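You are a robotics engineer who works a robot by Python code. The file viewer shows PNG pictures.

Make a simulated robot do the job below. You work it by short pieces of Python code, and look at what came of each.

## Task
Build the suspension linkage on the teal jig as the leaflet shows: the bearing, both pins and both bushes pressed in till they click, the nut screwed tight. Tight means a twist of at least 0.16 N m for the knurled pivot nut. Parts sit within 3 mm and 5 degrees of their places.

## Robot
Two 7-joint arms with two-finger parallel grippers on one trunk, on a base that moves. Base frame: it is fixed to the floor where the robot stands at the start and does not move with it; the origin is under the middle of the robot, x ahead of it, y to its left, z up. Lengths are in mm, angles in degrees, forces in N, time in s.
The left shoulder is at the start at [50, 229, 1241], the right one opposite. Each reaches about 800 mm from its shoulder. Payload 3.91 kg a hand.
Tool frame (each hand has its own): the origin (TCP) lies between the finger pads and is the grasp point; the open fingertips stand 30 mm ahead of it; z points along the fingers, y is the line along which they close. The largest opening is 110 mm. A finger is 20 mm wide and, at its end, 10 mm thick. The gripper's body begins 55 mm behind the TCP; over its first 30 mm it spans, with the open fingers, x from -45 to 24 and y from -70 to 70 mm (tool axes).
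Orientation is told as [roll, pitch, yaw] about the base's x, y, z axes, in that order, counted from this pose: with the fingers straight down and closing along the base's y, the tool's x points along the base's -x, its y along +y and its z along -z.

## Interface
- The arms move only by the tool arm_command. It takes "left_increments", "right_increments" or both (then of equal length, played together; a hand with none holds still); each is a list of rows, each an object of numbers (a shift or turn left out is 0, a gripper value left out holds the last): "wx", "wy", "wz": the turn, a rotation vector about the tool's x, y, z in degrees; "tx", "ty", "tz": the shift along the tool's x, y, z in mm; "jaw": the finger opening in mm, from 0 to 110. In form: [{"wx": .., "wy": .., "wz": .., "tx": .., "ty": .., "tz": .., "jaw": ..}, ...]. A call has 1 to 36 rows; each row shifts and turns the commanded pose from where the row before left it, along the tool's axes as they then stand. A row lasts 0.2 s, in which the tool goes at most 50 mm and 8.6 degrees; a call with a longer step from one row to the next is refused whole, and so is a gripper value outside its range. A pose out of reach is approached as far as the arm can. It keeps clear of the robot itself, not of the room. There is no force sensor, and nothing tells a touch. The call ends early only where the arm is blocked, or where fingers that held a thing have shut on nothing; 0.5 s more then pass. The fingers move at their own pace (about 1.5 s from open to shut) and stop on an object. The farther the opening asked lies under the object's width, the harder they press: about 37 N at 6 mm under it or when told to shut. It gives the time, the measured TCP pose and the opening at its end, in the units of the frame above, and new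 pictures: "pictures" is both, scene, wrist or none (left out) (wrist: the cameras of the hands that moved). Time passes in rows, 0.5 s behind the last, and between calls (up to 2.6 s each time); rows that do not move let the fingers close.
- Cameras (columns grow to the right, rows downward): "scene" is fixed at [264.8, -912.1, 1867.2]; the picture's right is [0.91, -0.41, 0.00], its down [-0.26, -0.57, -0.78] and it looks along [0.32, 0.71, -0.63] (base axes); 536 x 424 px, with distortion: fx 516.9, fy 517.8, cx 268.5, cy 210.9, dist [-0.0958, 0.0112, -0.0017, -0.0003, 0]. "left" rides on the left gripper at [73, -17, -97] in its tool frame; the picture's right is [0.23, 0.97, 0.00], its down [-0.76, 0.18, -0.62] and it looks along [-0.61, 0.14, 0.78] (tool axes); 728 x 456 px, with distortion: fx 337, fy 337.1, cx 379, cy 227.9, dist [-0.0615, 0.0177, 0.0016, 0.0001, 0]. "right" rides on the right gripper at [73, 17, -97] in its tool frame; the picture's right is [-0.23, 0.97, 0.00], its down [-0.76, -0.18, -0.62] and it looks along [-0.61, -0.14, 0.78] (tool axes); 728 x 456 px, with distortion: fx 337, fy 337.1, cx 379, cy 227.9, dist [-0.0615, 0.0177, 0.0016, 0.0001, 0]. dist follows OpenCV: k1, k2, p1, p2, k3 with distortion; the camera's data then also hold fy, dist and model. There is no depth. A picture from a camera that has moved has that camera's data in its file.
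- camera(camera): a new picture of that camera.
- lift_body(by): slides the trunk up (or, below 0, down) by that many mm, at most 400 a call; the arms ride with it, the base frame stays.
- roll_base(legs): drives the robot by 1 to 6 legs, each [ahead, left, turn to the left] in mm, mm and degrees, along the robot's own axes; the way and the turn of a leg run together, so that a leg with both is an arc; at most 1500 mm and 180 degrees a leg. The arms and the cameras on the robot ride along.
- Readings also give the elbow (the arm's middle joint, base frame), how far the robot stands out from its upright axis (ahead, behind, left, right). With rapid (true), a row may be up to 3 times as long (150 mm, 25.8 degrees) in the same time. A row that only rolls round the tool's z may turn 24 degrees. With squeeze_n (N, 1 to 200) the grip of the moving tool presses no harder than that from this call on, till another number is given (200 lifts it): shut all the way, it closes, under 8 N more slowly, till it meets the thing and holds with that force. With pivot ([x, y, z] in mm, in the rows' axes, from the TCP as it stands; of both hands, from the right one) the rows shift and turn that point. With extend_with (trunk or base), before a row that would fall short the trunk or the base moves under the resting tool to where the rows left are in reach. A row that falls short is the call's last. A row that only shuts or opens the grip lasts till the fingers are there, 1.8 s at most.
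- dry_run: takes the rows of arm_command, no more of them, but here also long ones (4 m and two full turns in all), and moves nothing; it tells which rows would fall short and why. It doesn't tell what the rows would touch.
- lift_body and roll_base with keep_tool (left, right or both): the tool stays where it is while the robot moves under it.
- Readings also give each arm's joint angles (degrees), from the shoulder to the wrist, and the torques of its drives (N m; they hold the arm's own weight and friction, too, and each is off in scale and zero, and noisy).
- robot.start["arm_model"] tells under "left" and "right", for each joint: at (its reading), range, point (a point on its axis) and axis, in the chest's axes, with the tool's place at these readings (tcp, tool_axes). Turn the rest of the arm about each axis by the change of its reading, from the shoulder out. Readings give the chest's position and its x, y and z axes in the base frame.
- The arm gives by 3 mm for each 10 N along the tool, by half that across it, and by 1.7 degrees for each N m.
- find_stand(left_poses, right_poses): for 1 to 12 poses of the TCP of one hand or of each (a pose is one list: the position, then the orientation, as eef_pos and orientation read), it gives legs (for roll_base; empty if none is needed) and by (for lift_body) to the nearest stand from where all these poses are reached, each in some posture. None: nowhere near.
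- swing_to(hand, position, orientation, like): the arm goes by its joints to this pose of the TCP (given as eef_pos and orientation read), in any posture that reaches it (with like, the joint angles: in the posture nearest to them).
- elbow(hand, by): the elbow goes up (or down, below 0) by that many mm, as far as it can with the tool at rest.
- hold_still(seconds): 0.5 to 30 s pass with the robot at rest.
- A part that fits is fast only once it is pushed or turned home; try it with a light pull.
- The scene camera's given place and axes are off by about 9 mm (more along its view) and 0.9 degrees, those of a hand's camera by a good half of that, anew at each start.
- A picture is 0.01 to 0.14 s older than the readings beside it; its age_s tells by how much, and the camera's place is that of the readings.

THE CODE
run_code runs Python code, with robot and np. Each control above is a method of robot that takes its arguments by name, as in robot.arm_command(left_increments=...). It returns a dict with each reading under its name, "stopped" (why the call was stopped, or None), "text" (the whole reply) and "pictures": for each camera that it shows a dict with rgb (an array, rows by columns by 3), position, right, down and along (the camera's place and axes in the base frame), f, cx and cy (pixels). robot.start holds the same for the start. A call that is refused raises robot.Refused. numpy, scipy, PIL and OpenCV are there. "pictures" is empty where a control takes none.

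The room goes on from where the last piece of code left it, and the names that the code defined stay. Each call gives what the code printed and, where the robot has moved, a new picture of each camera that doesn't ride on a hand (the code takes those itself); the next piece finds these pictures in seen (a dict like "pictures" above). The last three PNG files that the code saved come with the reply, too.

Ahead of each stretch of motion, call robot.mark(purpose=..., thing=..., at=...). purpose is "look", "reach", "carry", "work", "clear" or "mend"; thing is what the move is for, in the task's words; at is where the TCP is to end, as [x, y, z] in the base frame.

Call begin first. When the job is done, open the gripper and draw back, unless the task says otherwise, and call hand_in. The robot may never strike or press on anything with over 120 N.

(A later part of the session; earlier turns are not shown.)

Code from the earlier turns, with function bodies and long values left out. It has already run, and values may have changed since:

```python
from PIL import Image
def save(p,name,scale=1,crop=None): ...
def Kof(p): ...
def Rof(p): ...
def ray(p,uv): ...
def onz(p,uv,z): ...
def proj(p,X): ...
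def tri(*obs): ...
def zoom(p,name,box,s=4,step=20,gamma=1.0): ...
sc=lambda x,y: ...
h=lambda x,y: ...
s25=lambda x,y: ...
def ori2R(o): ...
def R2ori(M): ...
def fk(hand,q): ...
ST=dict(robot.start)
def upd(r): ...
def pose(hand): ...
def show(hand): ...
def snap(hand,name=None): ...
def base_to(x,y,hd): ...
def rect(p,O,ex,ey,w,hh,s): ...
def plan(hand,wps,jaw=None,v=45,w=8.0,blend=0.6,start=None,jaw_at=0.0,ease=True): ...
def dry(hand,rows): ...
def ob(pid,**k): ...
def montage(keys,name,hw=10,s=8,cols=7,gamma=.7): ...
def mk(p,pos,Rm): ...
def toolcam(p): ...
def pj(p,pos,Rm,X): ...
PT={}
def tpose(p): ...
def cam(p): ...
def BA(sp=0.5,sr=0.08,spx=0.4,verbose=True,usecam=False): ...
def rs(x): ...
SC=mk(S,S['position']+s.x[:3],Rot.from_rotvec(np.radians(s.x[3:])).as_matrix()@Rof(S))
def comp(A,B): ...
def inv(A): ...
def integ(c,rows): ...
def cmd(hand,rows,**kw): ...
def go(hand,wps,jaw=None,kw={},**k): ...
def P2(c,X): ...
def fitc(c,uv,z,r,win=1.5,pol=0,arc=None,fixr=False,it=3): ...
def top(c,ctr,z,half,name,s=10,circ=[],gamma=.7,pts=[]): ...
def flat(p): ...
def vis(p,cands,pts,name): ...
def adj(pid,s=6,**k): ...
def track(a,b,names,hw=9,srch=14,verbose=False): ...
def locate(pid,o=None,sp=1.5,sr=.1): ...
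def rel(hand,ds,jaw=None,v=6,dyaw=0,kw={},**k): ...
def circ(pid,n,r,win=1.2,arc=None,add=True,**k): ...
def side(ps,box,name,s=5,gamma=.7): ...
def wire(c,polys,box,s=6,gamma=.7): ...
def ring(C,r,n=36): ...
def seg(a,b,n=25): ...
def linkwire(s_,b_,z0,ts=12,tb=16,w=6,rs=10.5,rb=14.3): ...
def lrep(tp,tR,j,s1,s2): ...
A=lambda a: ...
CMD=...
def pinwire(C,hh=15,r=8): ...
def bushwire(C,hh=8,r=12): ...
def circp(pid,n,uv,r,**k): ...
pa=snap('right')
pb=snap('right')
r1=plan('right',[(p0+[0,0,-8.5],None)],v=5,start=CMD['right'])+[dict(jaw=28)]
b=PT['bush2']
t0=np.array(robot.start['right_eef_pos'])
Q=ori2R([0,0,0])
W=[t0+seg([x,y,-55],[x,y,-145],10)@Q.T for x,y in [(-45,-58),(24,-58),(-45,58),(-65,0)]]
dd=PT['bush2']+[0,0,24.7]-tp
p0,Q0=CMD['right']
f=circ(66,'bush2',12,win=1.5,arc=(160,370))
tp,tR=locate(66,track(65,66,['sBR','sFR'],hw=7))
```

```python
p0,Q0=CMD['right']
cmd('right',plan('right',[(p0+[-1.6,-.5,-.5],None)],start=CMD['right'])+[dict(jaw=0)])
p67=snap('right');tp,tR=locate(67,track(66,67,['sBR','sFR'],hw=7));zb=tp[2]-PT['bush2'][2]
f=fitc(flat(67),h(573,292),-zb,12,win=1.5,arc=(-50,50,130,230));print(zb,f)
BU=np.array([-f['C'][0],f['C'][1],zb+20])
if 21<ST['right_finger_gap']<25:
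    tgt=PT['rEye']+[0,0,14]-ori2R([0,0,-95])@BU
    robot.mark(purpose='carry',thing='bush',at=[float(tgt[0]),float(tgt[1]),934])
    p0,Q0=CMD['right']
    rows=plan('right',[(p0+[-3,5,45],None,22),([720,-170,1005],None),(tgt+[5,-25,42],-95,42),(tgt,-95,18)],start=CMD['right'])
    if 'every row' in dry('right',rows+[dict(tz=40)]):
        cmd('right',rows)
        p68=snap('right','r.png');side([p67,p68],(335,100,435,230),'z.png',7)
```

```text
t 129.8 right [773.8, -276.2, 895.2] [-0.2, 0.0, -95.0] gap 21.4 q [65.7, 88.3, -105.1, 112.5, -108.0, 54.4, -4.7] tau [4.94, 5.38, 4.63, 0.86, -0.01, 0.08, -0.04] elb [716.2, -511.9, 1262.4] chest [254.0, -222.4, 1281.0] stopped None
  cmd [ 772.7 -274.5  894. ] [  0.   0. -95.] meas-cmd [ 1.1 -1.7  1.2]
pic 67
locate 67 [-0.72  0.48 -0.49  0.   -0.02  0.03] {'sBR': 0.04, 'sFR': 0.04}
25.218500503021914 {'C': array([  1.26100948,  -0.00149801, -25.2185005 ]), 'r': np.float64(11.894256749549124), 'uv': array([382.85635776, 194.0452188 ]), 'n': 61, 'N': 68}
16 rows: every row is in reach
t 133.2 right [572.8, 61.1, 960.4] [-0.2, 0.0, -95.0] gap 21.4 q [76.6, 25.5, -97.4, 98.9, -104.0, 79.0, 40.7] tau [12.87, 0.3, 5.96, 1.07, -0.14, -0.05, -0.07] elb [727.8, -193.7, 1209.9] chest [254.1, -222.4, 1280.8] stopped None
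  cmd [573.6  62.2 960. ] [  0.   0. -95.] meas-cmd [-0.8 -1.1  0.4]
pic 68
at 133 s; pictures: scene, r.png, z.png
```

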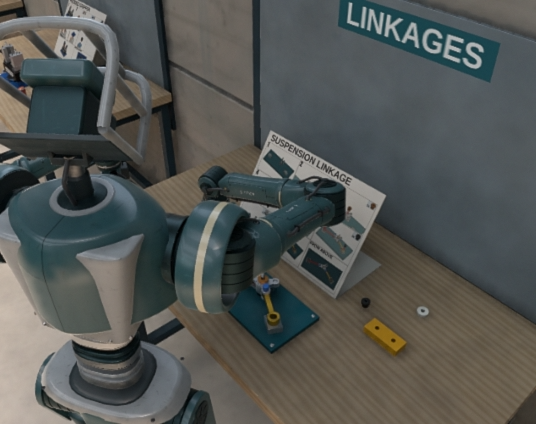

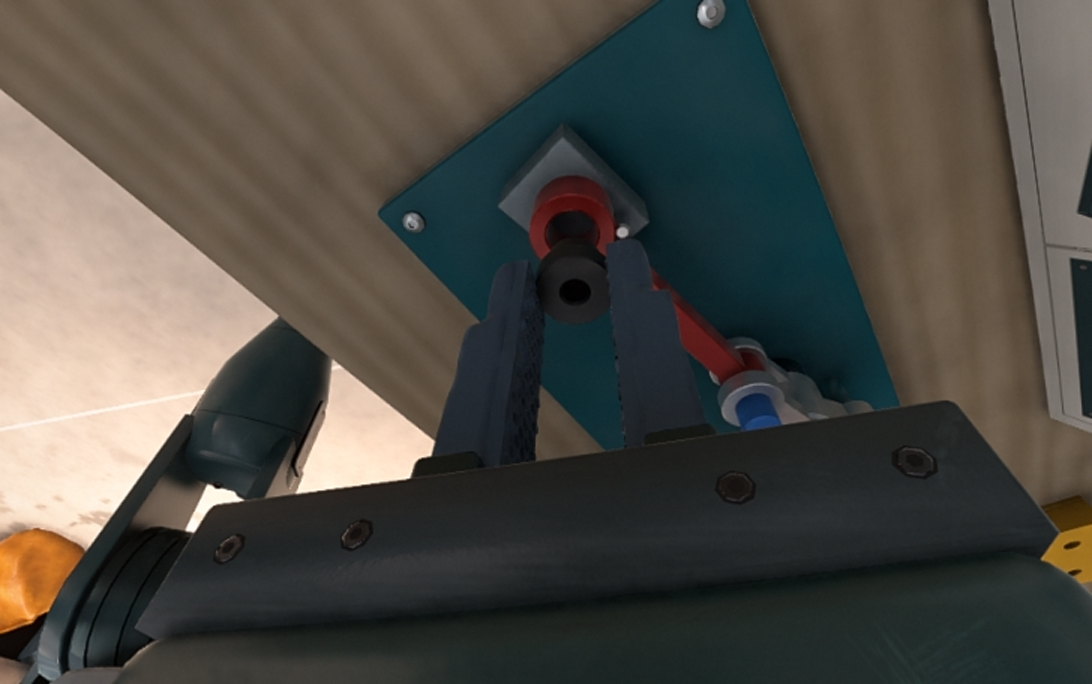

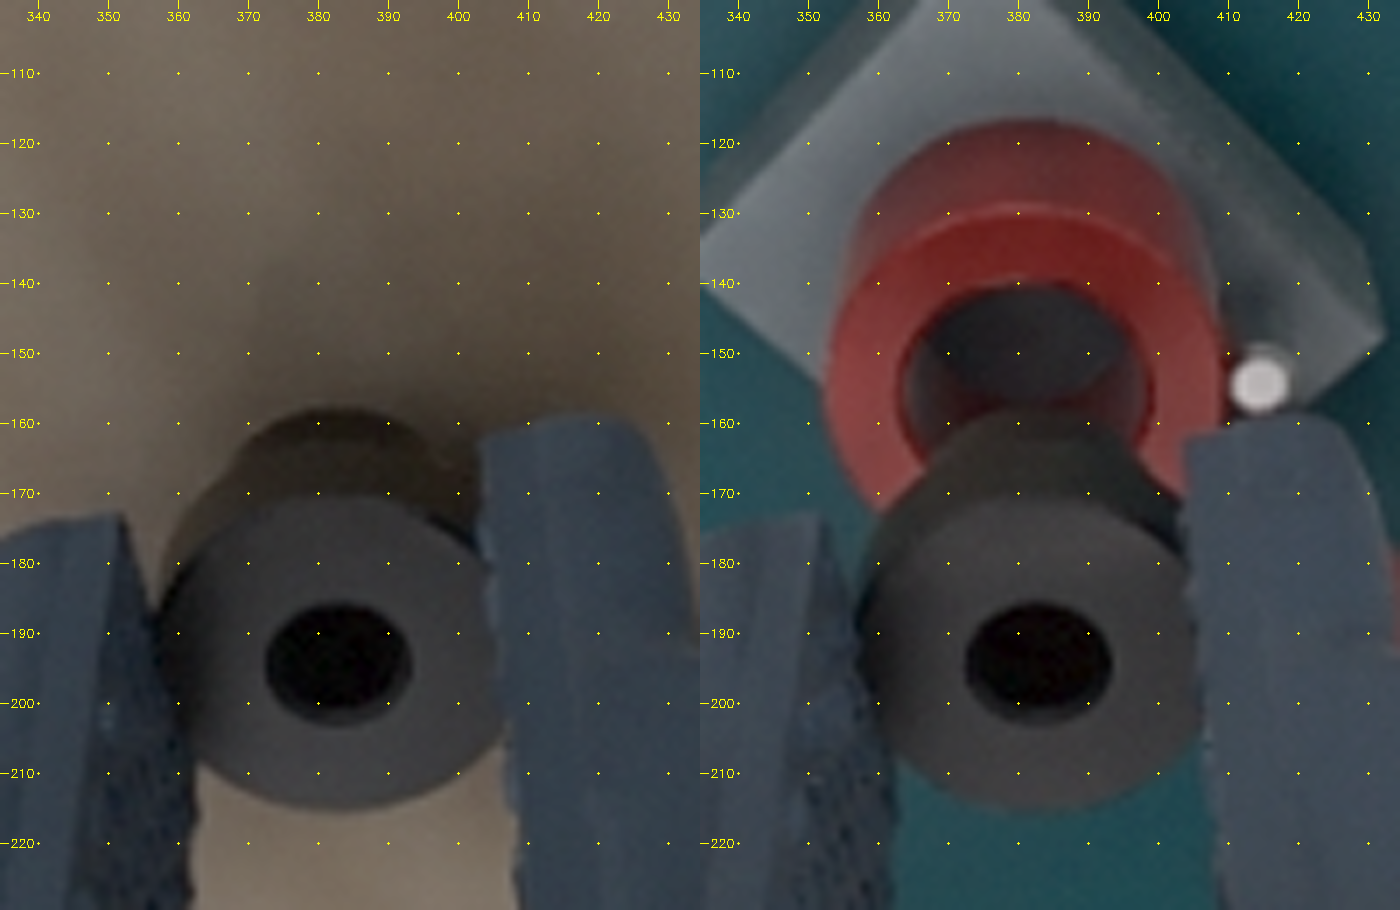

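```python
ob(68,sFL=h(413,222),sBL=h(711,13),cFL=h(377,213),rs2=(414.5,154.5),lfR=h(1051,417))
tp,tR=locate(68)
f=fitc(cam(68),(381,156),901,9.4,win=.7,arc=(-20,200));g=fitc(cam(68),(381,156),901,14.8,win=.7,arc=(-20,200));print(f,g)
e=tp+tR@BU-f['C'];print(e);PT['rEye']=f['C']
rel('right',[(-e[0],-e[1],-5),(-e[0],-e[1],-e[2]+2.5)],v=6)
p=snap('right');i=p['id']
zoom(p,'z.png',(330,100,450,230),8,step=10,gamma=.7)
tp,tR=locate(i,track(68,i,['sFL','sBL','lfR'],hw=6))
f=fitc(cam(i),PT['rEye'],901,9.4,win=.7,arc=(20,160));g=fitc(cam(i),PT['rEye'],901,14.8,win=.7,arc=(30,170));print(f,g)
e=tp+tR@BU-PT['rEye'];print(e)
```

```text
locate 68 [ 1.44 -0.38 -1.   -0.03  0.11 -0.02] {'sFL': 0.83, 'sBL': 1.02, 'cFL': 1.73, 'rs2': 1.62, 'lfR': 0.59}
{'C': array([573.47379617,  61.30817467, 901.        ]), 'r': np.float64(9.662526468482268), 'uv': array([381.01253727, 156.51854509]), 'n': 61, 'N': 74} {'C': array([573.71401805,  61.34138883, 901.        ]), 'r': np.float64(15.126018667065477), 'uv': array([381.43388819, 156.33465017]), 'n': 46, 'N': 74}
[ 0.4080267  -1.85174741 13.18549963]
t 134.1 right [573.9, 62.4, 949.2] [-0.2, 0.0, -95.1] gap 21.4 q [75.7, 24.9, -97.9, 97.7, -104.9, 78.1, 40.5] tau [12.8, -0.3, 6.16, 0.83, -0.04, -0.03, -0.09] elb [729.4, -187.2, 1205.2] chest [254.1, -222.5, 1280.8] stopped None
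  cmd [573.2  64.1 949.3] [  0.   0. -95.] meas-cmd [ 0.7 -1.7 -0.1]
pic 69
locate 69 [ 0.04 -0.51  0.19  0.04  0.11 -0.  ] {'sFL': 0.61, 'sBL': 0.47, 'lfR': 0.25}
{'C': array([573.13764535,  60.37337509, 901.        ]), 'r': np.float64(9.99892668920901), 'uv': array([382.13202129, 169.45556699]), 'n': 32, 'N': 47} {'C': array([573.26157954,  60.36904135, 901.        ]), 'r': np.float64(14.972930499637263), 'uv': array([382.37137308, 169.39548575]), 'n': 47, 'N': 47}
[ 0.10687701 -0.63495964  3.16960136]
at 134 s; pictures: scene, z.png
```

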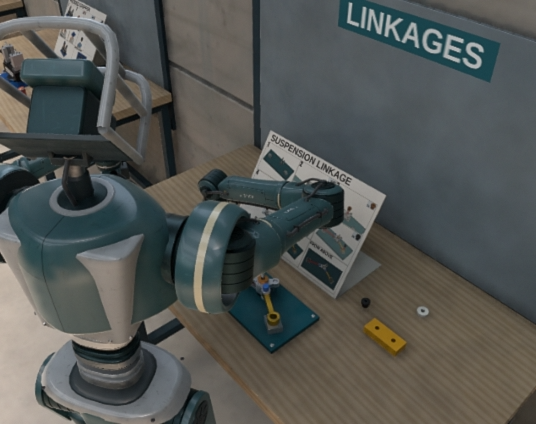

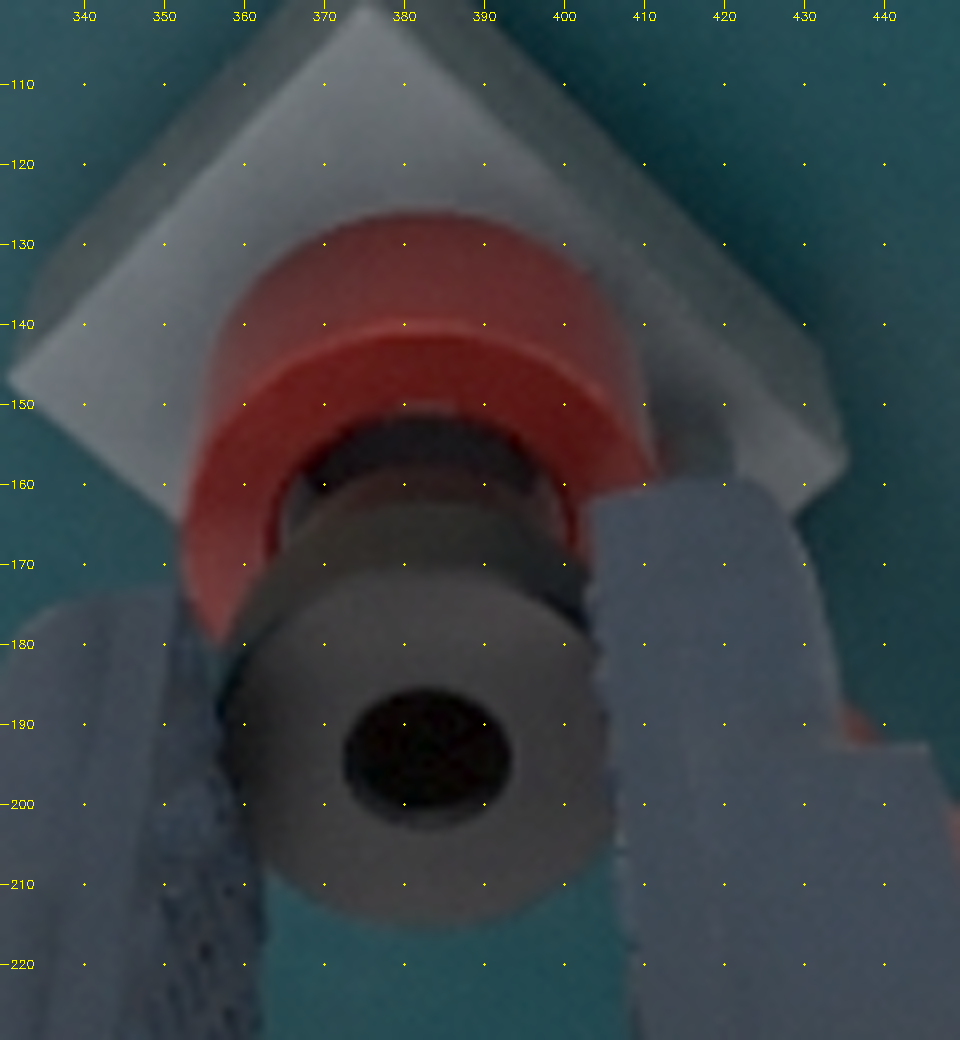

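```python
robot.mark(purpose='work',thing='bush',at=[573.6,62,934])
rel('right',[(-.2,-.2,-3),(-.2,-.2,923.5-CMD['right'][0][2])],v=4.5)
pa=snap('right');zoom(pa,'z.png',(330,110,450,230),8,step=10,gamma=.7)
```

```text
t 135.7 right [573.0, 61.9, 933.5] [0.2, 0.1, -94.9] gap 21.4 q [74.8, 24.1, -99.8, 96.2, -106.1, 76.0, 40.5] tau [5.03, -0.31, 0.73, -0.61, -0.27, -0.97, -0.06] elb [722.6, -184.7, 1201.0] chest [253.1, -223.0, 1280.7] stopped None
  cmd [573.   63.9 923.5] [  0.   0. -95.] meas-cmd [ 0. -2. 10.]
pic 70
at 136 s; pictures: scene, z.png
```

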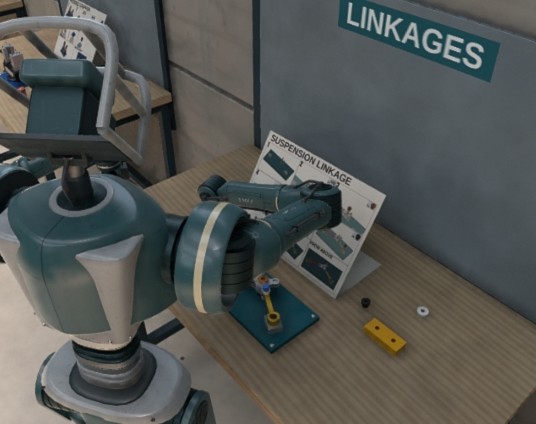

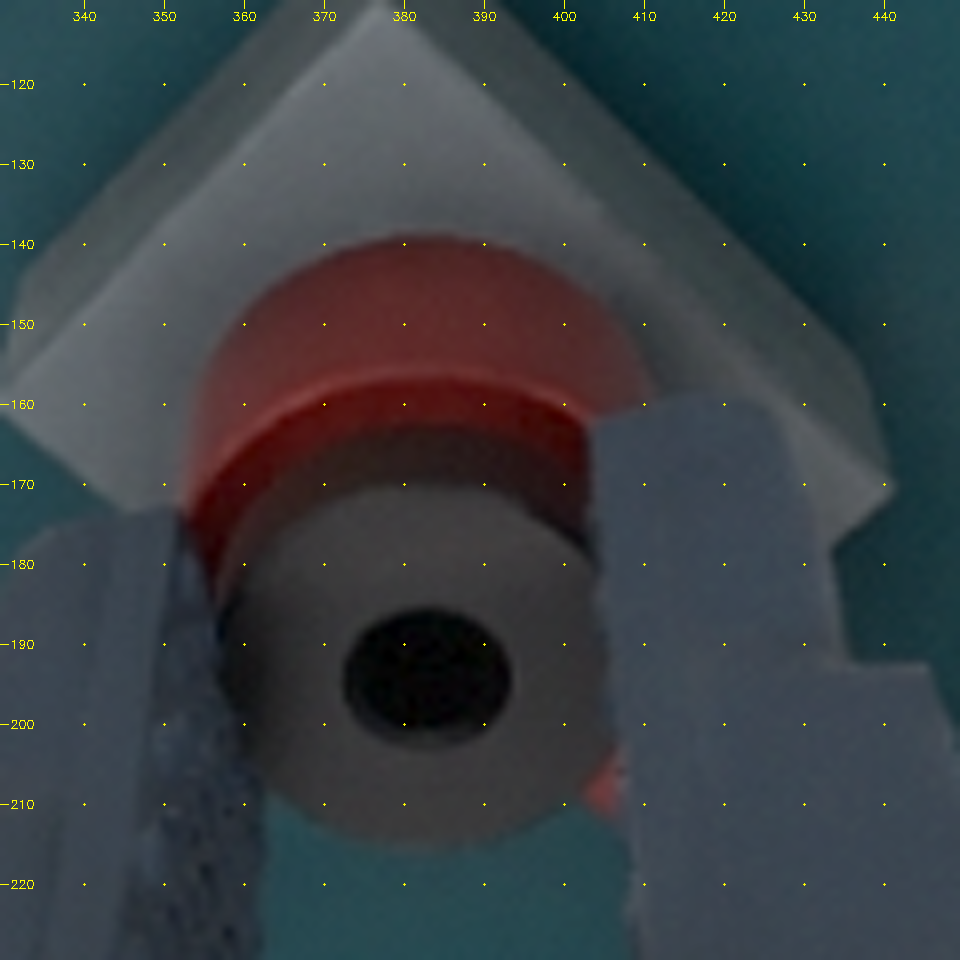

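```python
rel('right',[(0,0,15.5)],v=7)
pb=snap('right')
side([pa,pb],(325,100,450,225),'z.png',5)
```

```text
t 136.9 right [571.4, 61.7, 936.6] [-0.3, 0.2, -95.0] gap 21.2 q [75.1, 24.5, -99.4, 96.8, -105.6, 76.3, 40.5] tau [14.23, 0.38, 6.79, 1.54, 0.1, 0.16, -0.01] elb [725.4, -182.7, 1202.4] chest [254.5, -222.4, 1280.7] stopped None
  cmd [573.   63.9 939. ] [  0.   0. -95.] meas-cmd [-1.6 -2.2 -2.4]
pic 71
at 137 s; pictures: scene, z.png
```

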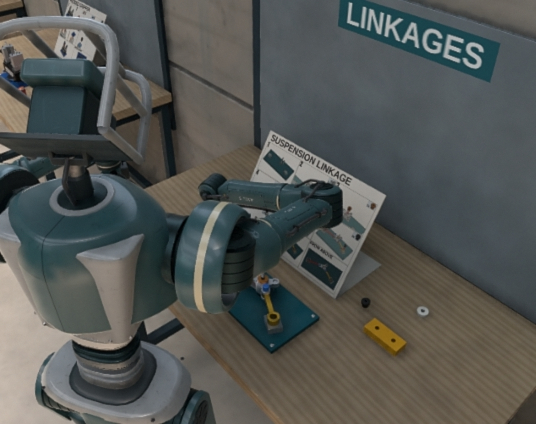

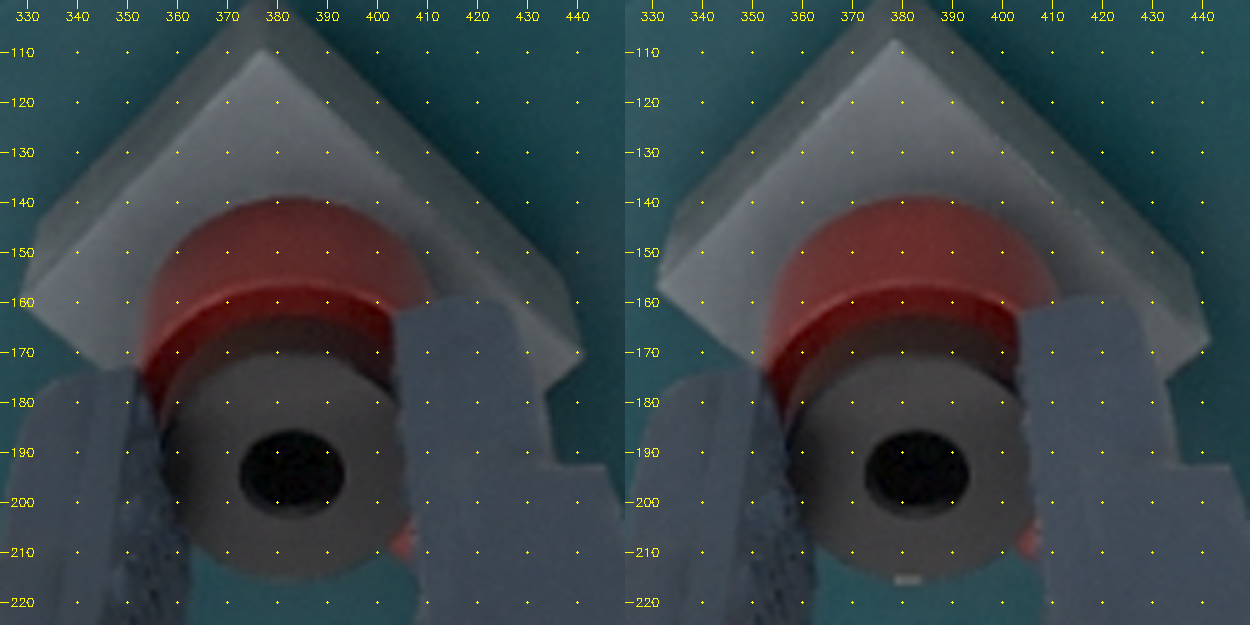

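```python
def boxpts(lo,hi,n=5): return np.array([[x,y,z] for x in np.linspace(lo[0],hi[0],n) for y in np.linspace(lo[1],hi[1],n) for z in np.linspace(lo[2],hi[2],n)])
def leafclear(hand,rows,start):
    sy=1 if hand=='right' else -1
    G=np.vstack([boxpts((-12,-40,-55),(12,40,30)),boxpts((-24,-70,-85),(24,70,-55),7),boxpts((-47,-25,-125),(-20,25,-55),7),boxpts((60,sy*17-28,-135),(105,sy*17+28,-80)),np.vstack([ring([0,0,z],48) for z in (-130,-160,-190,-230)])])
    BL=PT['lfL'];ex=PT['lfR']-BL;Wd=np.linalg.norm(ex);ex=ex/Wd;up=np.array([-ex[1],ex[0],0])*.5+[0,0,.866];out=[];c=start
    for r in rows:
        c=integ(c,[r]);X=c[0]+G@c[1].T-BL
        out.append(np.linalg.norm(X-np.clip(X@ex,0,Wd)[:,None]*ex-np.clip(X@up,0,298)[:,None]*up,axis=1).min())
    print('leaflet clearance',np.round(out));return min(out)
p0,Q0=CMD['right']
robot.mark(purpose='clear',thing='bush',at=[573,62,985])
r1=plan('right',[(p0+[0,0,-6],None)],v=5,start=CMD['right'])+[dict(jaw=36)]
cmd('right',r1+plan('right',[(p0+[0,0,45],None)],v=22,start=integ(CMD['right'],r1)))
p72=snap('right','r0.png')
b=PT['bush1']
rows=plan('right',[([680,-130,1010],-175),([790,-262,985],-240),([b[0]-4,b[1]-22,950],-252.7,30),([b[0],b[1],925],-252.7,18)],w=8.4,start=CMD['right'])
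if leafclear('right',rows+[dict(tz=31)],CMD['right'])>14 and 'every row' in dry('right',rows+[dict(tz=31)]):
    robot.mark(purpose='reach',thing='second bush',at=[867.6,-211.8,894])
    cmd('right',rows);p73=snap('right','r.png')
    f=circ(73,'bush1',12,win=1.5,arc=(0,210));print(f['C']-pose('right')[0])
```

```text
t 139.1 right [573.0, 62.7, 983.7] [-0.2, 0.1, -95.1] gap 36.3 q [79.1, 25.6, -96.4, 100.1, -101.6, 80.7, 41.2] tau [13.03, -0.33, 6.19, 0.56, -0.05, 0.07, -0.04] elb [731.9, -187.8, 1224.4] chest [254.4, -222.5, 1280.8] stopped None
  cmd [573.   63.9 984. ] [  0.   0. -95.] meas-cmd [ 0.  -1.2 -0.3]
pic 72
leaflet clearance [148. 147. 143. 136. 130. 127. 125. 125. 127. 123. 119. 114. 110.  98.  87.  82.  83.  82.  79.  65.  58.  40.  25.  19.  19.]
25 rows: every row is in reach
t 144.4 right [868.2, -212.4, 925.1] [0.1, 0.1, 107.6] gap 36.3 q [69.8, 76.1, -96.4, 91.6, -96.1, 64.4, 139.9] tau [8.35, 4.57, 5.87, 0.03, -0.1, 0.01, -0.03] elb [747.1, -454.6, 1245.4] chest [255.4, -222.4, 1281.5] stopped None
  cmd [ 867.6 -211.8  925. ] [  0.    0.  107.3] meas-cmd [ 0.6 -0.6  0.1]
pic 73
  73 bush1 [ 868.87 -212.16  869.47] r 11.99 71 / 70
[  0.66680607   0.24102811 -55.63133052]
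at 144 s; pictures: scene, r0.png, r.png
```

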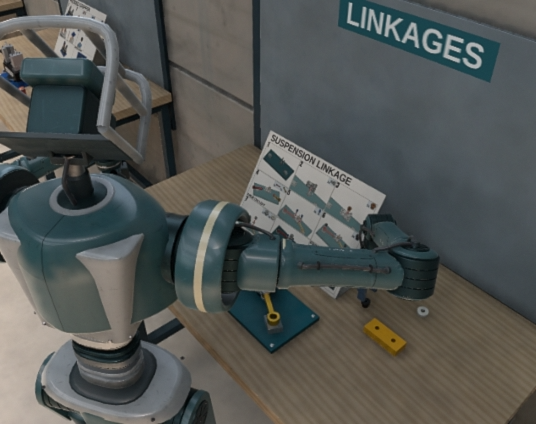

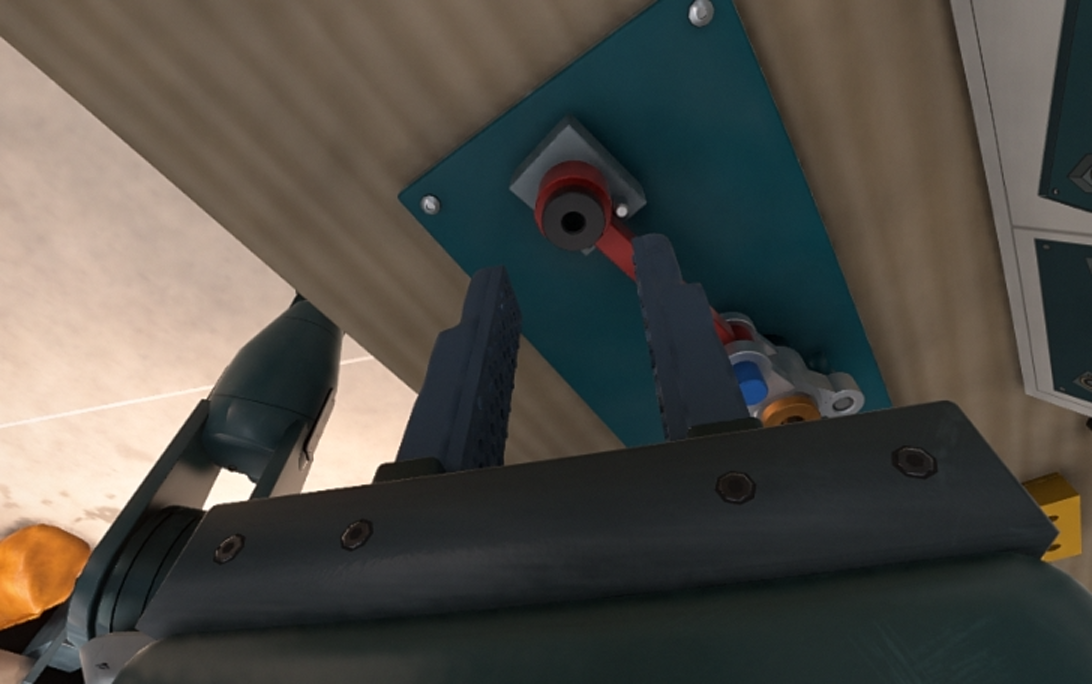

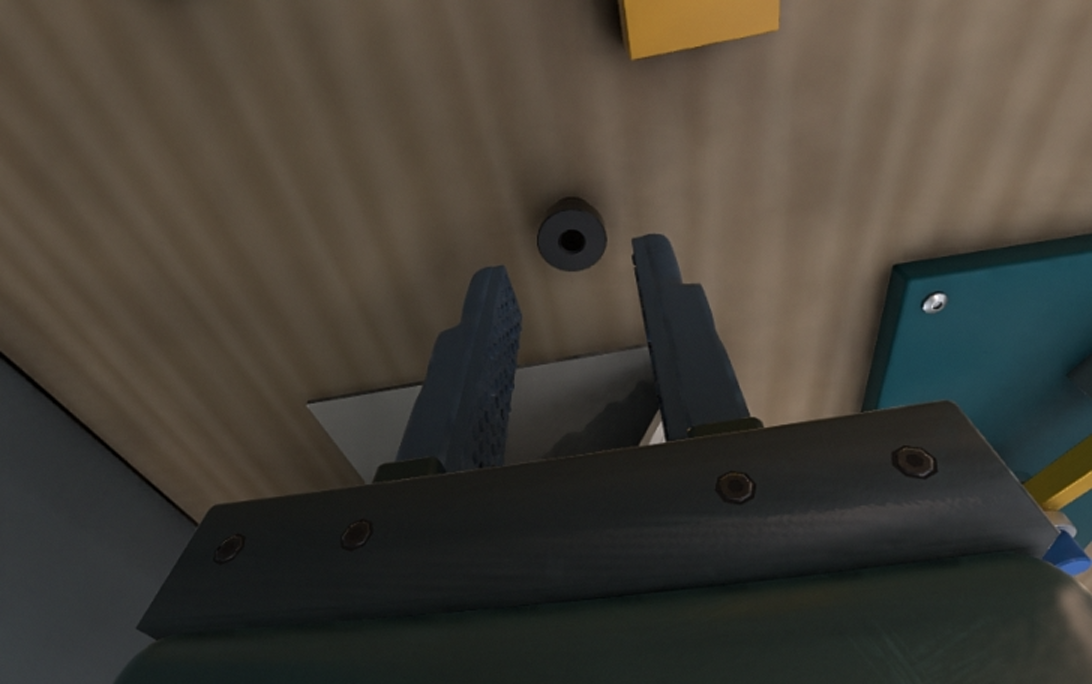

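```python
ob(73,sBR=h(934.5,302));tp,tR=locate(73);dd=PT['bush1']+[0,0,24.5]-tp;print(tp,dd);p0,Q0=CMD['right']
cmd('right',plan('right',[(p0+dd+[0,0,14],None),(p0+dd,None)],v=14,blend=.3,start=CMD['right']))
p=snap('right');i=p['id']
f=circ(i,'bush1',12,win=1.5,arc=(0,210));tp,tR=locate(i,track(73,i,['sBR'],hw=7));dd=PT['bush1']+[0,0,25]-tp;print(tp,dd)
if np.abs(dd).max()<3.5 and f['n']>50:
    p0,Q0=CMD['right']
    cmd('right',(plan('right',[(p0+dd*.8,None)],start=CMD['right']) if np.abs(dd).max()>1 else [])+[dict(jaw=0)])
    p=snap('right','r.png');j=p['id'];tp,tR=locate(j,track(i,j,['sBR'],hw=7));zb=tp[2]-PT['bush1'][2]
    f=fitc(flat(j),h(573,292),-zb,12,win=2.5,arc=(-50,50,130,230));g=fitc(flat(j),f['C'],-zb,4.5,win=1);print(zb,f,g)
```

```text
locate 73 [-1.16  0.33  0.19  0.01  0.04 -0.07] {'bush1': 0.12, 'sBR': 0.15}
[ 867.03610789 -212.07010413  925.28534917] [  0.60834671   0.27301367 -31.31667968]
t 145.6 right [867.3, -213.2, 893.4] [0.1, 0.1, 107.6] gap 36.3 q [66.3, 73.6, -97.4, 88.0, -96.4, 59.9, 139.2] tau [8.35, 4.89, 5.4, -0.1, -0.1, -0.02, -0.09] elb [747.8, -443.9, 1233.6] chest [255.5, -222.4, 1281.5] stopped None
  cmd [ 868.3 -211.5  893.7] [  0.    0.  107.3] meas-cmd [-1.  -1.7 -0.3]
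pic 74
  74 bush1 [ 866.99 -210.97  869.47] r 11.97 69 / 70
locate 74 [ 0.67 -0.84  0.11  0.    0.04 -0.05] {'bush1': 0.12, 'sBR': 0.12}
[ 867.96658363 -214.03994831  893.50596732] [-0.32212904  2.24285785  0.96270216]
t 146.4 right [869.0, -211.5, 894.1] [0.1, 0.1, 107.6] gap 22.3 q [66.4, 73.4, -97.3, 88.0, -96.4, 60.1, 139.4] tau [8.79, 4.87, 5.58, 0.05, -0.04, 0.06, -0.04] elb [749.9, -442.8, 1233.3] chest [255.5, -222.4, 1281.5] stopped None
  cmd [ 868.  -209.7  894.5] [  0.    0.  107.3] meas-cmd [ 1.  -1.8 -0.4]
pic 75
locate 75 [-0.82 -0.24  0.77  0.    0.01  0.  ] {'sBR': 0.02}
25.40153267315634 {'C': array([  0.50368784,  -0.07039835, -25.40153267]), 'r': np.float64(11.965988798339218), 'uv': array([382.32634812, 192.44169709]), 'n': 56, 'N': 68} {'C': array([  0.89572495,  -0.10832279, -25.40153267]), 'r': np.float64(4.595167661014669), 'uv': array([382.43859395, 193.1876959 ]), 'n': 62, 'N': 90}
at 146 s; pictures: scene, r.png
```

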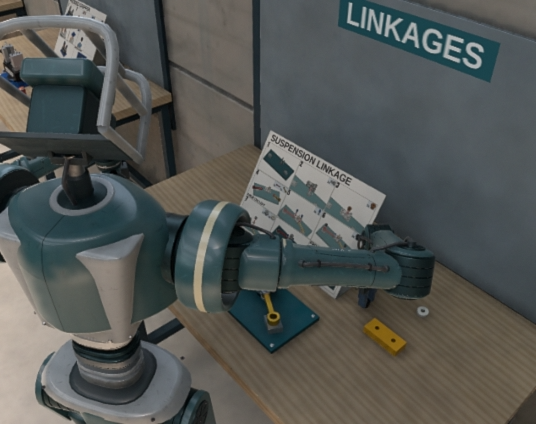

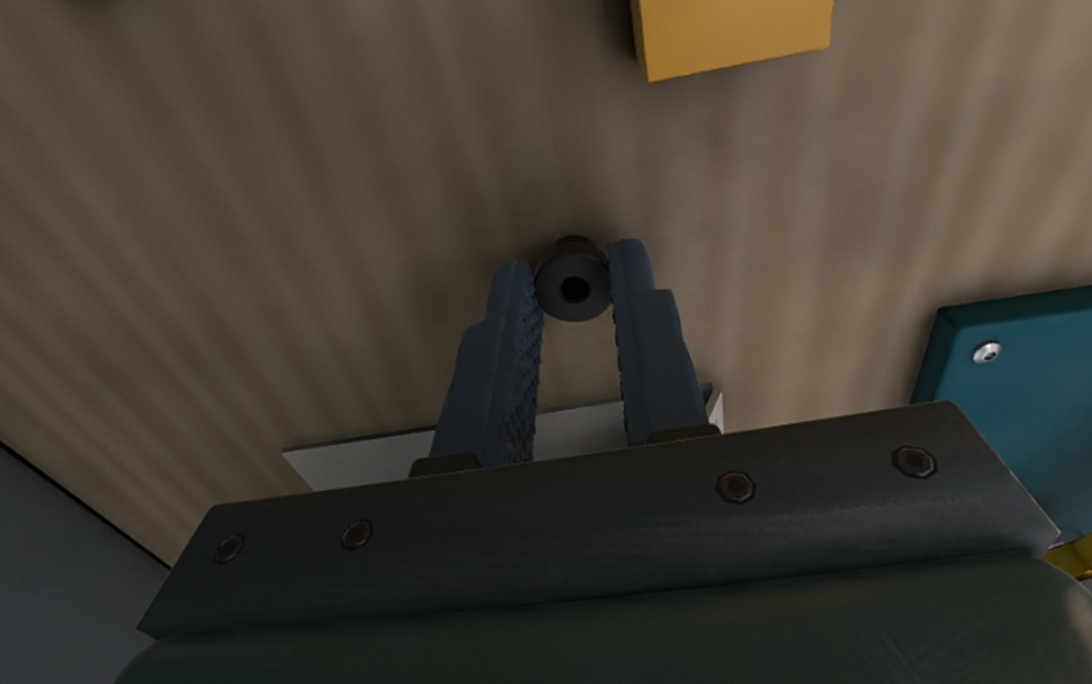

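```python
BU=np.array([-.6,-.05,zb+20])
tgt=PT['yEye']+[0,0,13]-ori2R([0,0,-165])@BU
robot.mark(purpose='carry',thing='second bush',at=[float(tgt[0]),float(tgt[1]),934])
p0,Q0=CMD['right']
rows=plan('right',[(p0+[0,-8,45],None,22),([790,-255,970],-240),(tgt+[15,-8,25],-168,42),(tgt,-165,16)],start=CMD['right'])
if leafclear('right',rows,CMD['right'])>14 and 'every row' in dry('right',rows+[dict(tz=40)]):
    cmd('right',rows)
    p76=snap('right','r.png');zoom(p76,'z.png',(330,100,450,230),8,step=10,gamma=.7)
```

```text
leaflet clearance [ 18.  23.  40.  53.  71.  80.  86.  92. 101. 114. 129. 141. 146. 155. 160. 161. 160.]
18 rows: every row is in reach
t 150.3 right [622.2, -182.0, 959.7] [0.0, -0.4, -164.8] gap 22.3 q [69.3, 73.4, -101.5, 138.6, -118.0, 74.3, 104.8] tau [6.78, 2.48, 4.45, 2.33, 0.04, 0.16, 0.01] elb [750.0, -441.8, 1241.5] chest [253.9, -222.0, 1280.2] stopped None
  cmd [ 620.5 -181.8  959.9] [   0.    0. -165.] meas-cmd [ 1.7 -0.2 -0.2]
pic 76
at 150 s; pictures: scene, r.png, z.png
```

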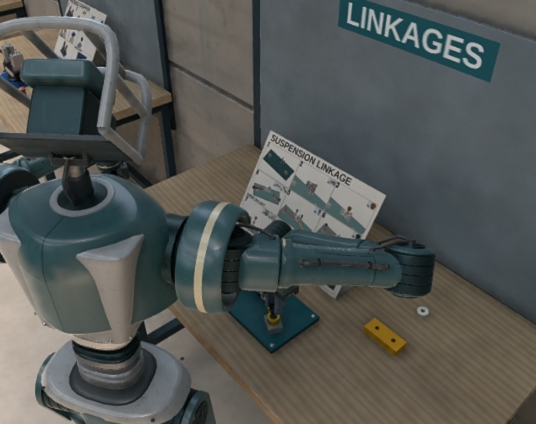

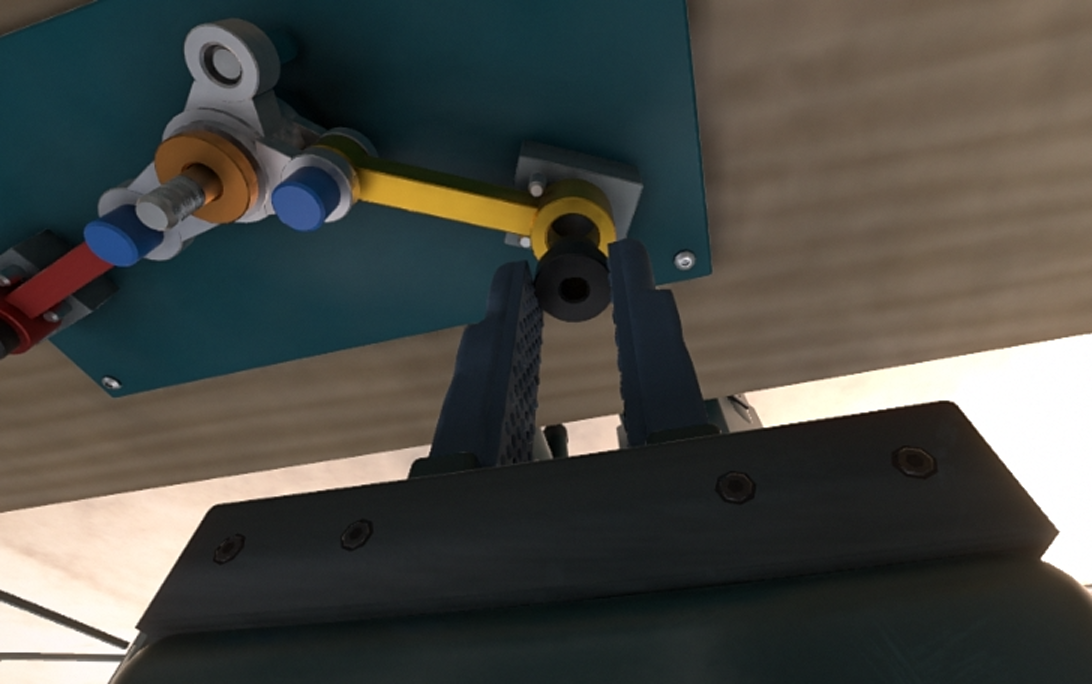

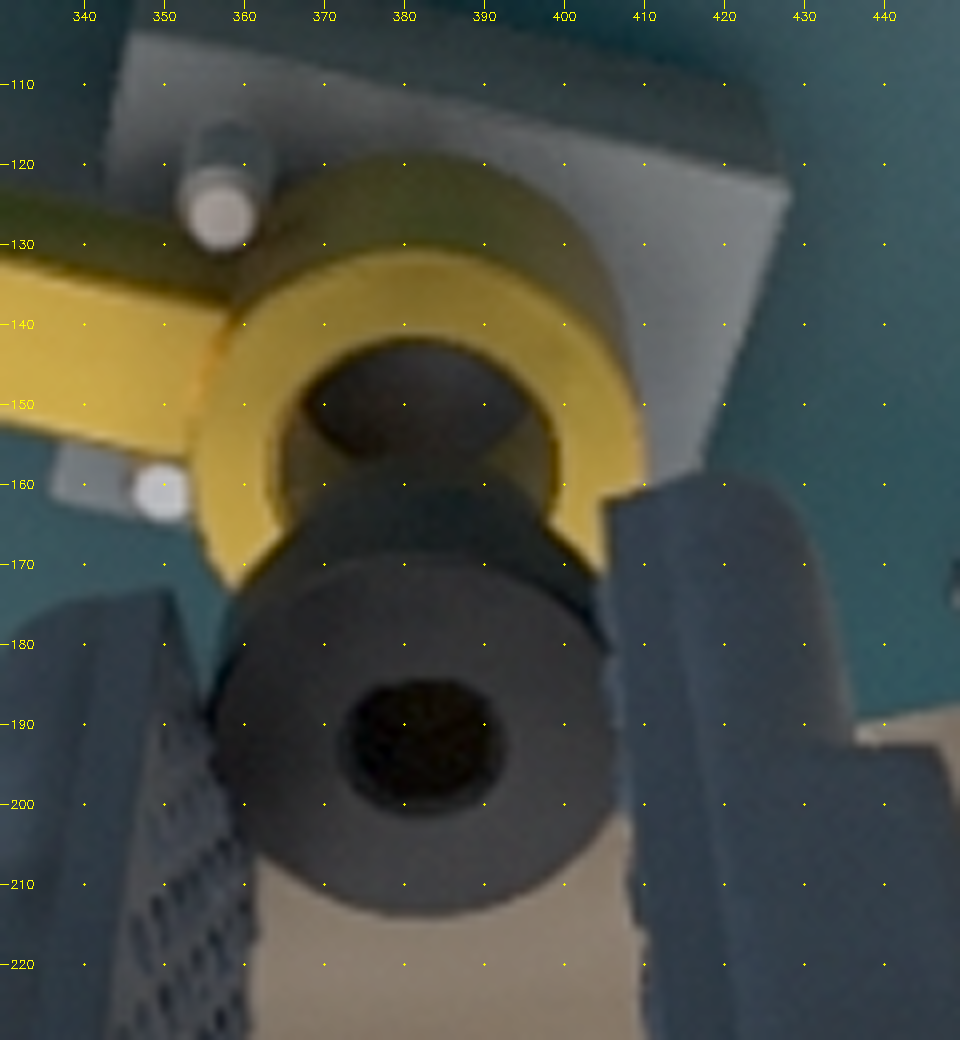

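```python
ob(76,sFR=h(684.5,260),sFL=h(111,383),post=h(151,213),cFR=h(711,274))
tp,tR=locate(76)
f=fitc(cam(76),(381.5,158),901,9.6,win=.7,arc=(-90,120));g=fitc(cam(76),(381.5,158),901,14.8,win=.7,arc=(-80,60));print(f,g)
e=tp+tR@BU-f['C'];print(e);PT['yEye']=f['C']
rel('right',[(-e[0],-e[1],-5),(-e[0],-e[1],-e[2]+2.5)],v=6)
p=snap('right');i=p['id']
zoom(p,'z.png',(330,100,450,230),8,step=10,gamma=.7)
tp,tR=locate(i,track(76,i,['sFR','sFL'],hw=6))
g=fitc(cam(i),PT['yEye'],901,14.8,win=1.2,arc=(-50,60),fixr=True);print(g)
e=tp+tR@BU-g['C'];print(e,tp+tR@BU-PT['yEye'])
```

```text
locate 76 [-1.66 -1.73 -0.52  0.21 -0.24 -0.11] {'sFR': 0.12, 'sFL': 0.7, 'post': 0.54, 'cFR': 0.42}
{'C': array([ 619.51106113, -183.13772186,  901.        ]), 'r': np.float64(9.630290682238567), 'uv': array([381.19880827, 158.9755698 ]), 'n': 52, 'N': 70} {'C': array([ 620.00787003, -183.01724333,  901.        ]), 'r': np.float64(14.818730298849419), 'uv': array([381.00361024, 158.1041532 ]), 'n': 38, 'N': 47}
[ 0.32182781 -0.61289897 12.77536785]
t 151.1 right [621.8, -183.4, 947.5] [0.0, -0.4, -164.9] gap 22.3 q [67.8, 72.5, -102.1, 137.2, -119.8, 73.1, 105.1] tau [6.29, 2.83, 4.12, 2.33, -0.13, 0.0, -0.02] elb [748.3, -437.5, 1235.2] chest [253.8, -221.9, 1280.2] stopped None
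  cmd [ 620.1 -181.2  949.6] [   0.    0. -165.] meas-cmd [ 1.7 -2.2 -2.1]
pic 77
locate 77 [-0.54  1.16  0.61  0.    0.   -0.03] {'sFR': 0.04, 'sFL': 0.04}
{'C': array([ 619.58841029, -182.97537906,  901.        ]), 'r': 14.8, 'uv': array([383.40038672, 170.21387038]), 'n': 22, 'N': 37}
[0.77364106 0.54242165 1.71532987] [0.85099022 0.70476445 1.71532987]
at 151 s; pictures: scene, z.png
```

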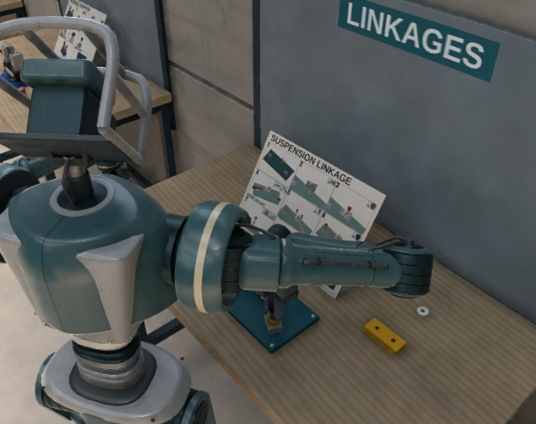

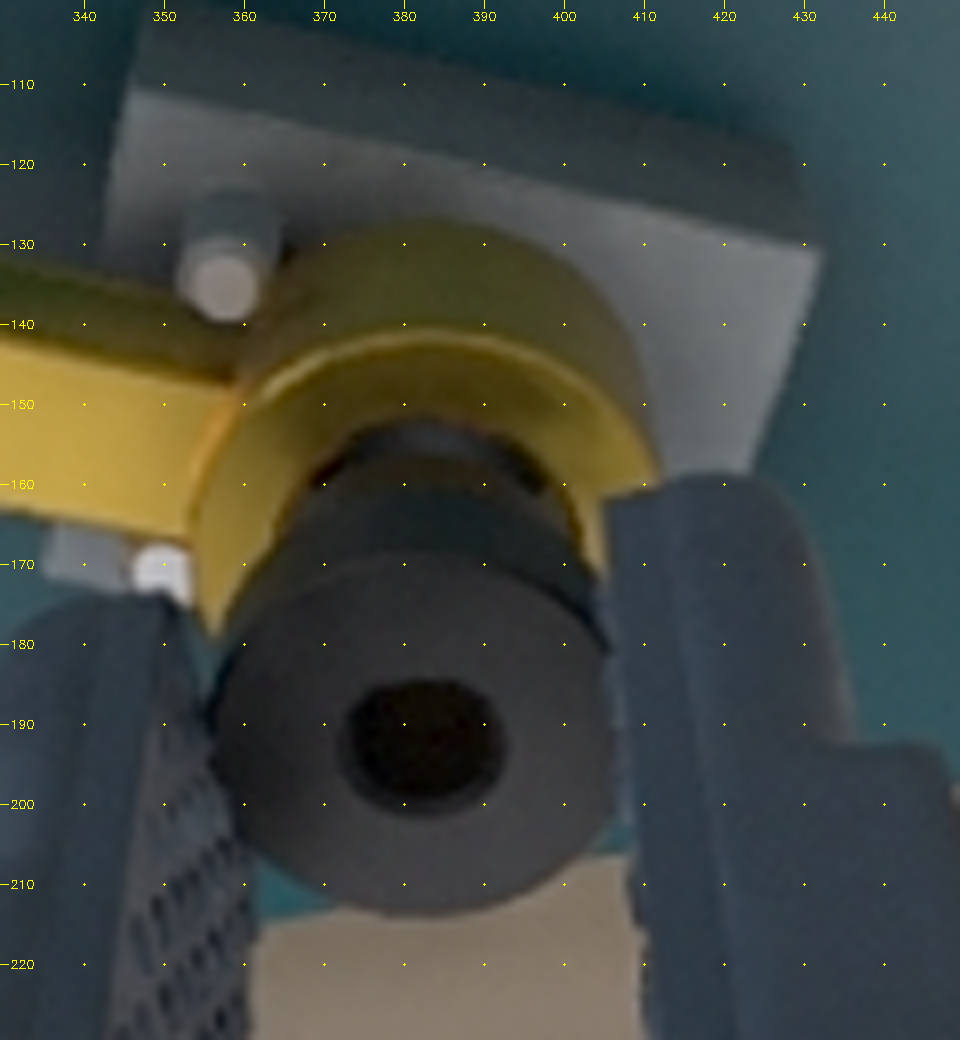

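```python
robot.mark(purpose='work',thing='second bush',at=[620.5,-183,934])
rel('right',[(-.6,-.5,-1.5),(-.6,-.5,924-CMD['right'][0][2])],v=4.5)
pa=snap('right')
if pose('right')[0][2]<936:
    rel('right',[(0,0,15)],v=7)
pb=snap('right')
side([pa,pb],(325,100,450,225),'z.png',5)
```

```text
t 152.7 right [618.0, -182.9, 933.2] [0.0, 0.3, -164.9] gap 22.3 q [65.4, 71.2, -103.0, 135.8, -123.2, 71.7, 106.2] tau [1.06, 1.85, -0.17, -0.18, -0.07, -0.88, -0.06] elb [751.5, -430.3, 1227.3] chest [253.6, -222.3, 1281.1] stopped None
  cmd [ 619.5 -181.7  924. ] [   0.    0. -165.] meas-cmd [-1.5 -1.2  9.2]
pic 78
t 153.8 right [620.6, -182.8, 938.8] [0.2, -0.1, -165.0] gap 22.1 q [65.9, 71.7, -102.2, 136.6, -121.7, 72.6, 105.8] tau [6.93, 3.31, 4.25, 3.0, 0.07, 0.1, -0.03] elb [749.3, -434.8, 1230.1] chest [254.4, -222.2, 1280.3] stopped None
  cmd [ 619.5 -181.7  939. ] [   0.    0. -165.] meas-cmd [ 1.1 -1.1 -0.2]
pic 79
at 154 s; pictures: scene, z.png
```

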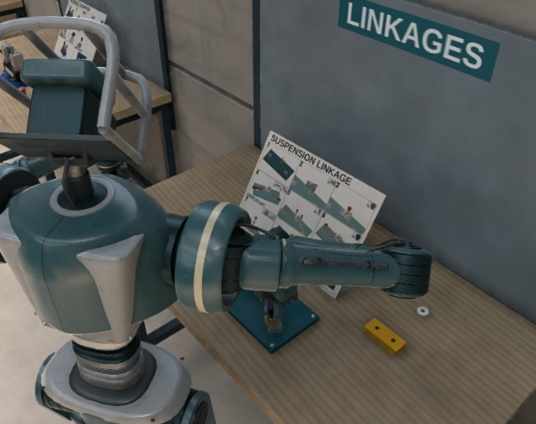

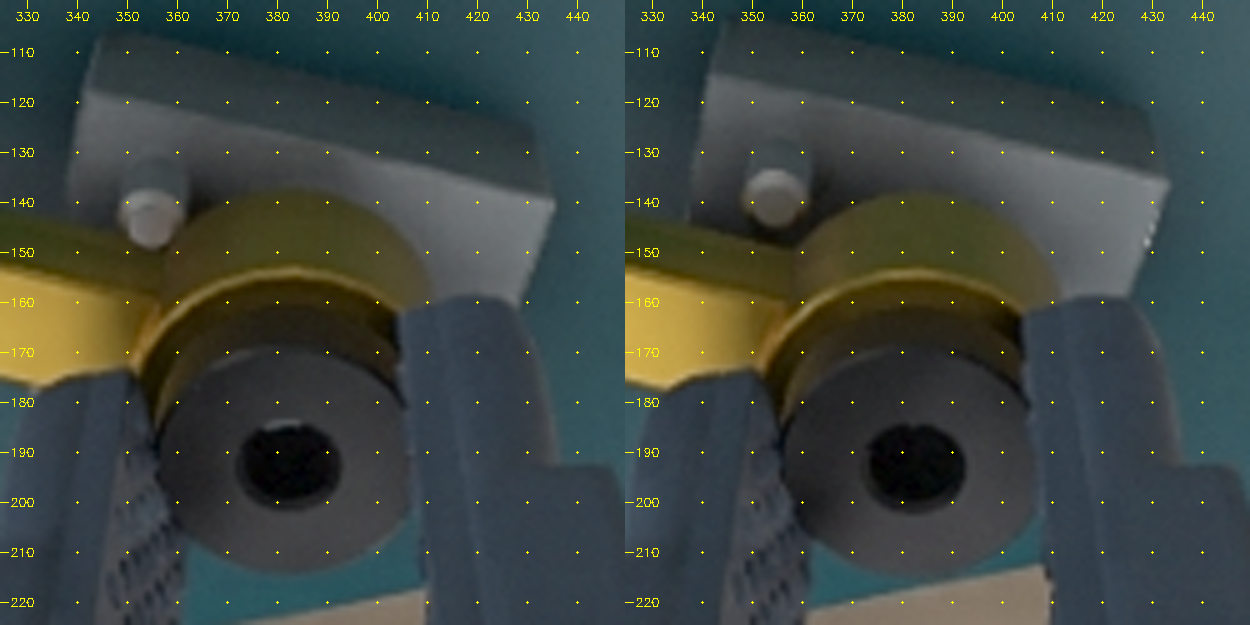

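```python
p0,Q0=CMD['right']
robot.mark(purpose='clear',thing='second bush',at=[620,-183,970])
r1=plan('right',[(p0+[0,0,-5.5],None)],v=5,start=CMD['right'])+[dict(jaw=42)]
cmd('right',r1+plan('right',[(p0+[0,0,32],None)],v=22,start=integ(CMD['right'],r1)))
p80=snap('right','r0.png')
b=PT['washer']
rows=plan('right',[([780,-290,985],-135),([b[0]-25,b[1]-5,950],-86,40),([b[0],b[1],913],-83,20)],w=8.4,start=CMD['right'])
if leafclear('right',rows+[dict(tz=31)],CMD['right'])>25 and 'every row' in dry('right',rows+[dict(tz=31)]):
    robot.mark(purpose='reach',thing='washer',at=[989,-294,883])
    cmd('right',rows);p81=snap('right','r.png')
    f=circ(81,'washer',14.8,win=1.5,arc=(170,370));print(f['C']-pose('right')[0])
```

```text
t 155.8 right [619.5, -183.5, 971.1] [0.0, 0.0, -164.9] gap 42.2 q [68.9, 74.3, -98.7, 140.2, -116.6, 76.3, 104.7] tau [6.35, 2.4, 4.16, 1.88, -0.01, 0.09, -0.03] elb [750.5, -443.6, 1239.2] chest [254.2, -222.4, 1280.5] stopped None
  cmd [ 619.5 -181.7  971. ] [   0.    0. -165.] meas-cmd [-0.  -1.8  0.1]
pic 80
leaflet clearance [156. 134. 118. 106.  95.  84.  72.  63.  61.  64.  69.  73.  77.  80.  86.]
15 rows: every row is in reach
t 159.1 right [989.6, -295.1, 914.8] [-0.3, -0.1, -83.2] gap 42.2 q [68.8, 70.8, -97.2, 55.9, -79.8, 63.9, -63.5] tau [9.26, 5.73, 4.64, -1.07, -0.12, -0.05, 0.0] elb [753.3, -426.8, 1234.2] chest [254.2, -222.4, 1280.8] stopped None
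  cmd [ 989.1 -294.1  913. ] [  0.   0. -83.] meas-cmd [ 0.5 -1.   1.8]
pic 81
  81 washer [ 989.26 -293.25  859.16] r 14.91 62 / 67
[ -0.34254635   1.85395523 -55.6404122 ]
at 159 s; pictures: scene, r0.png, r.png
```

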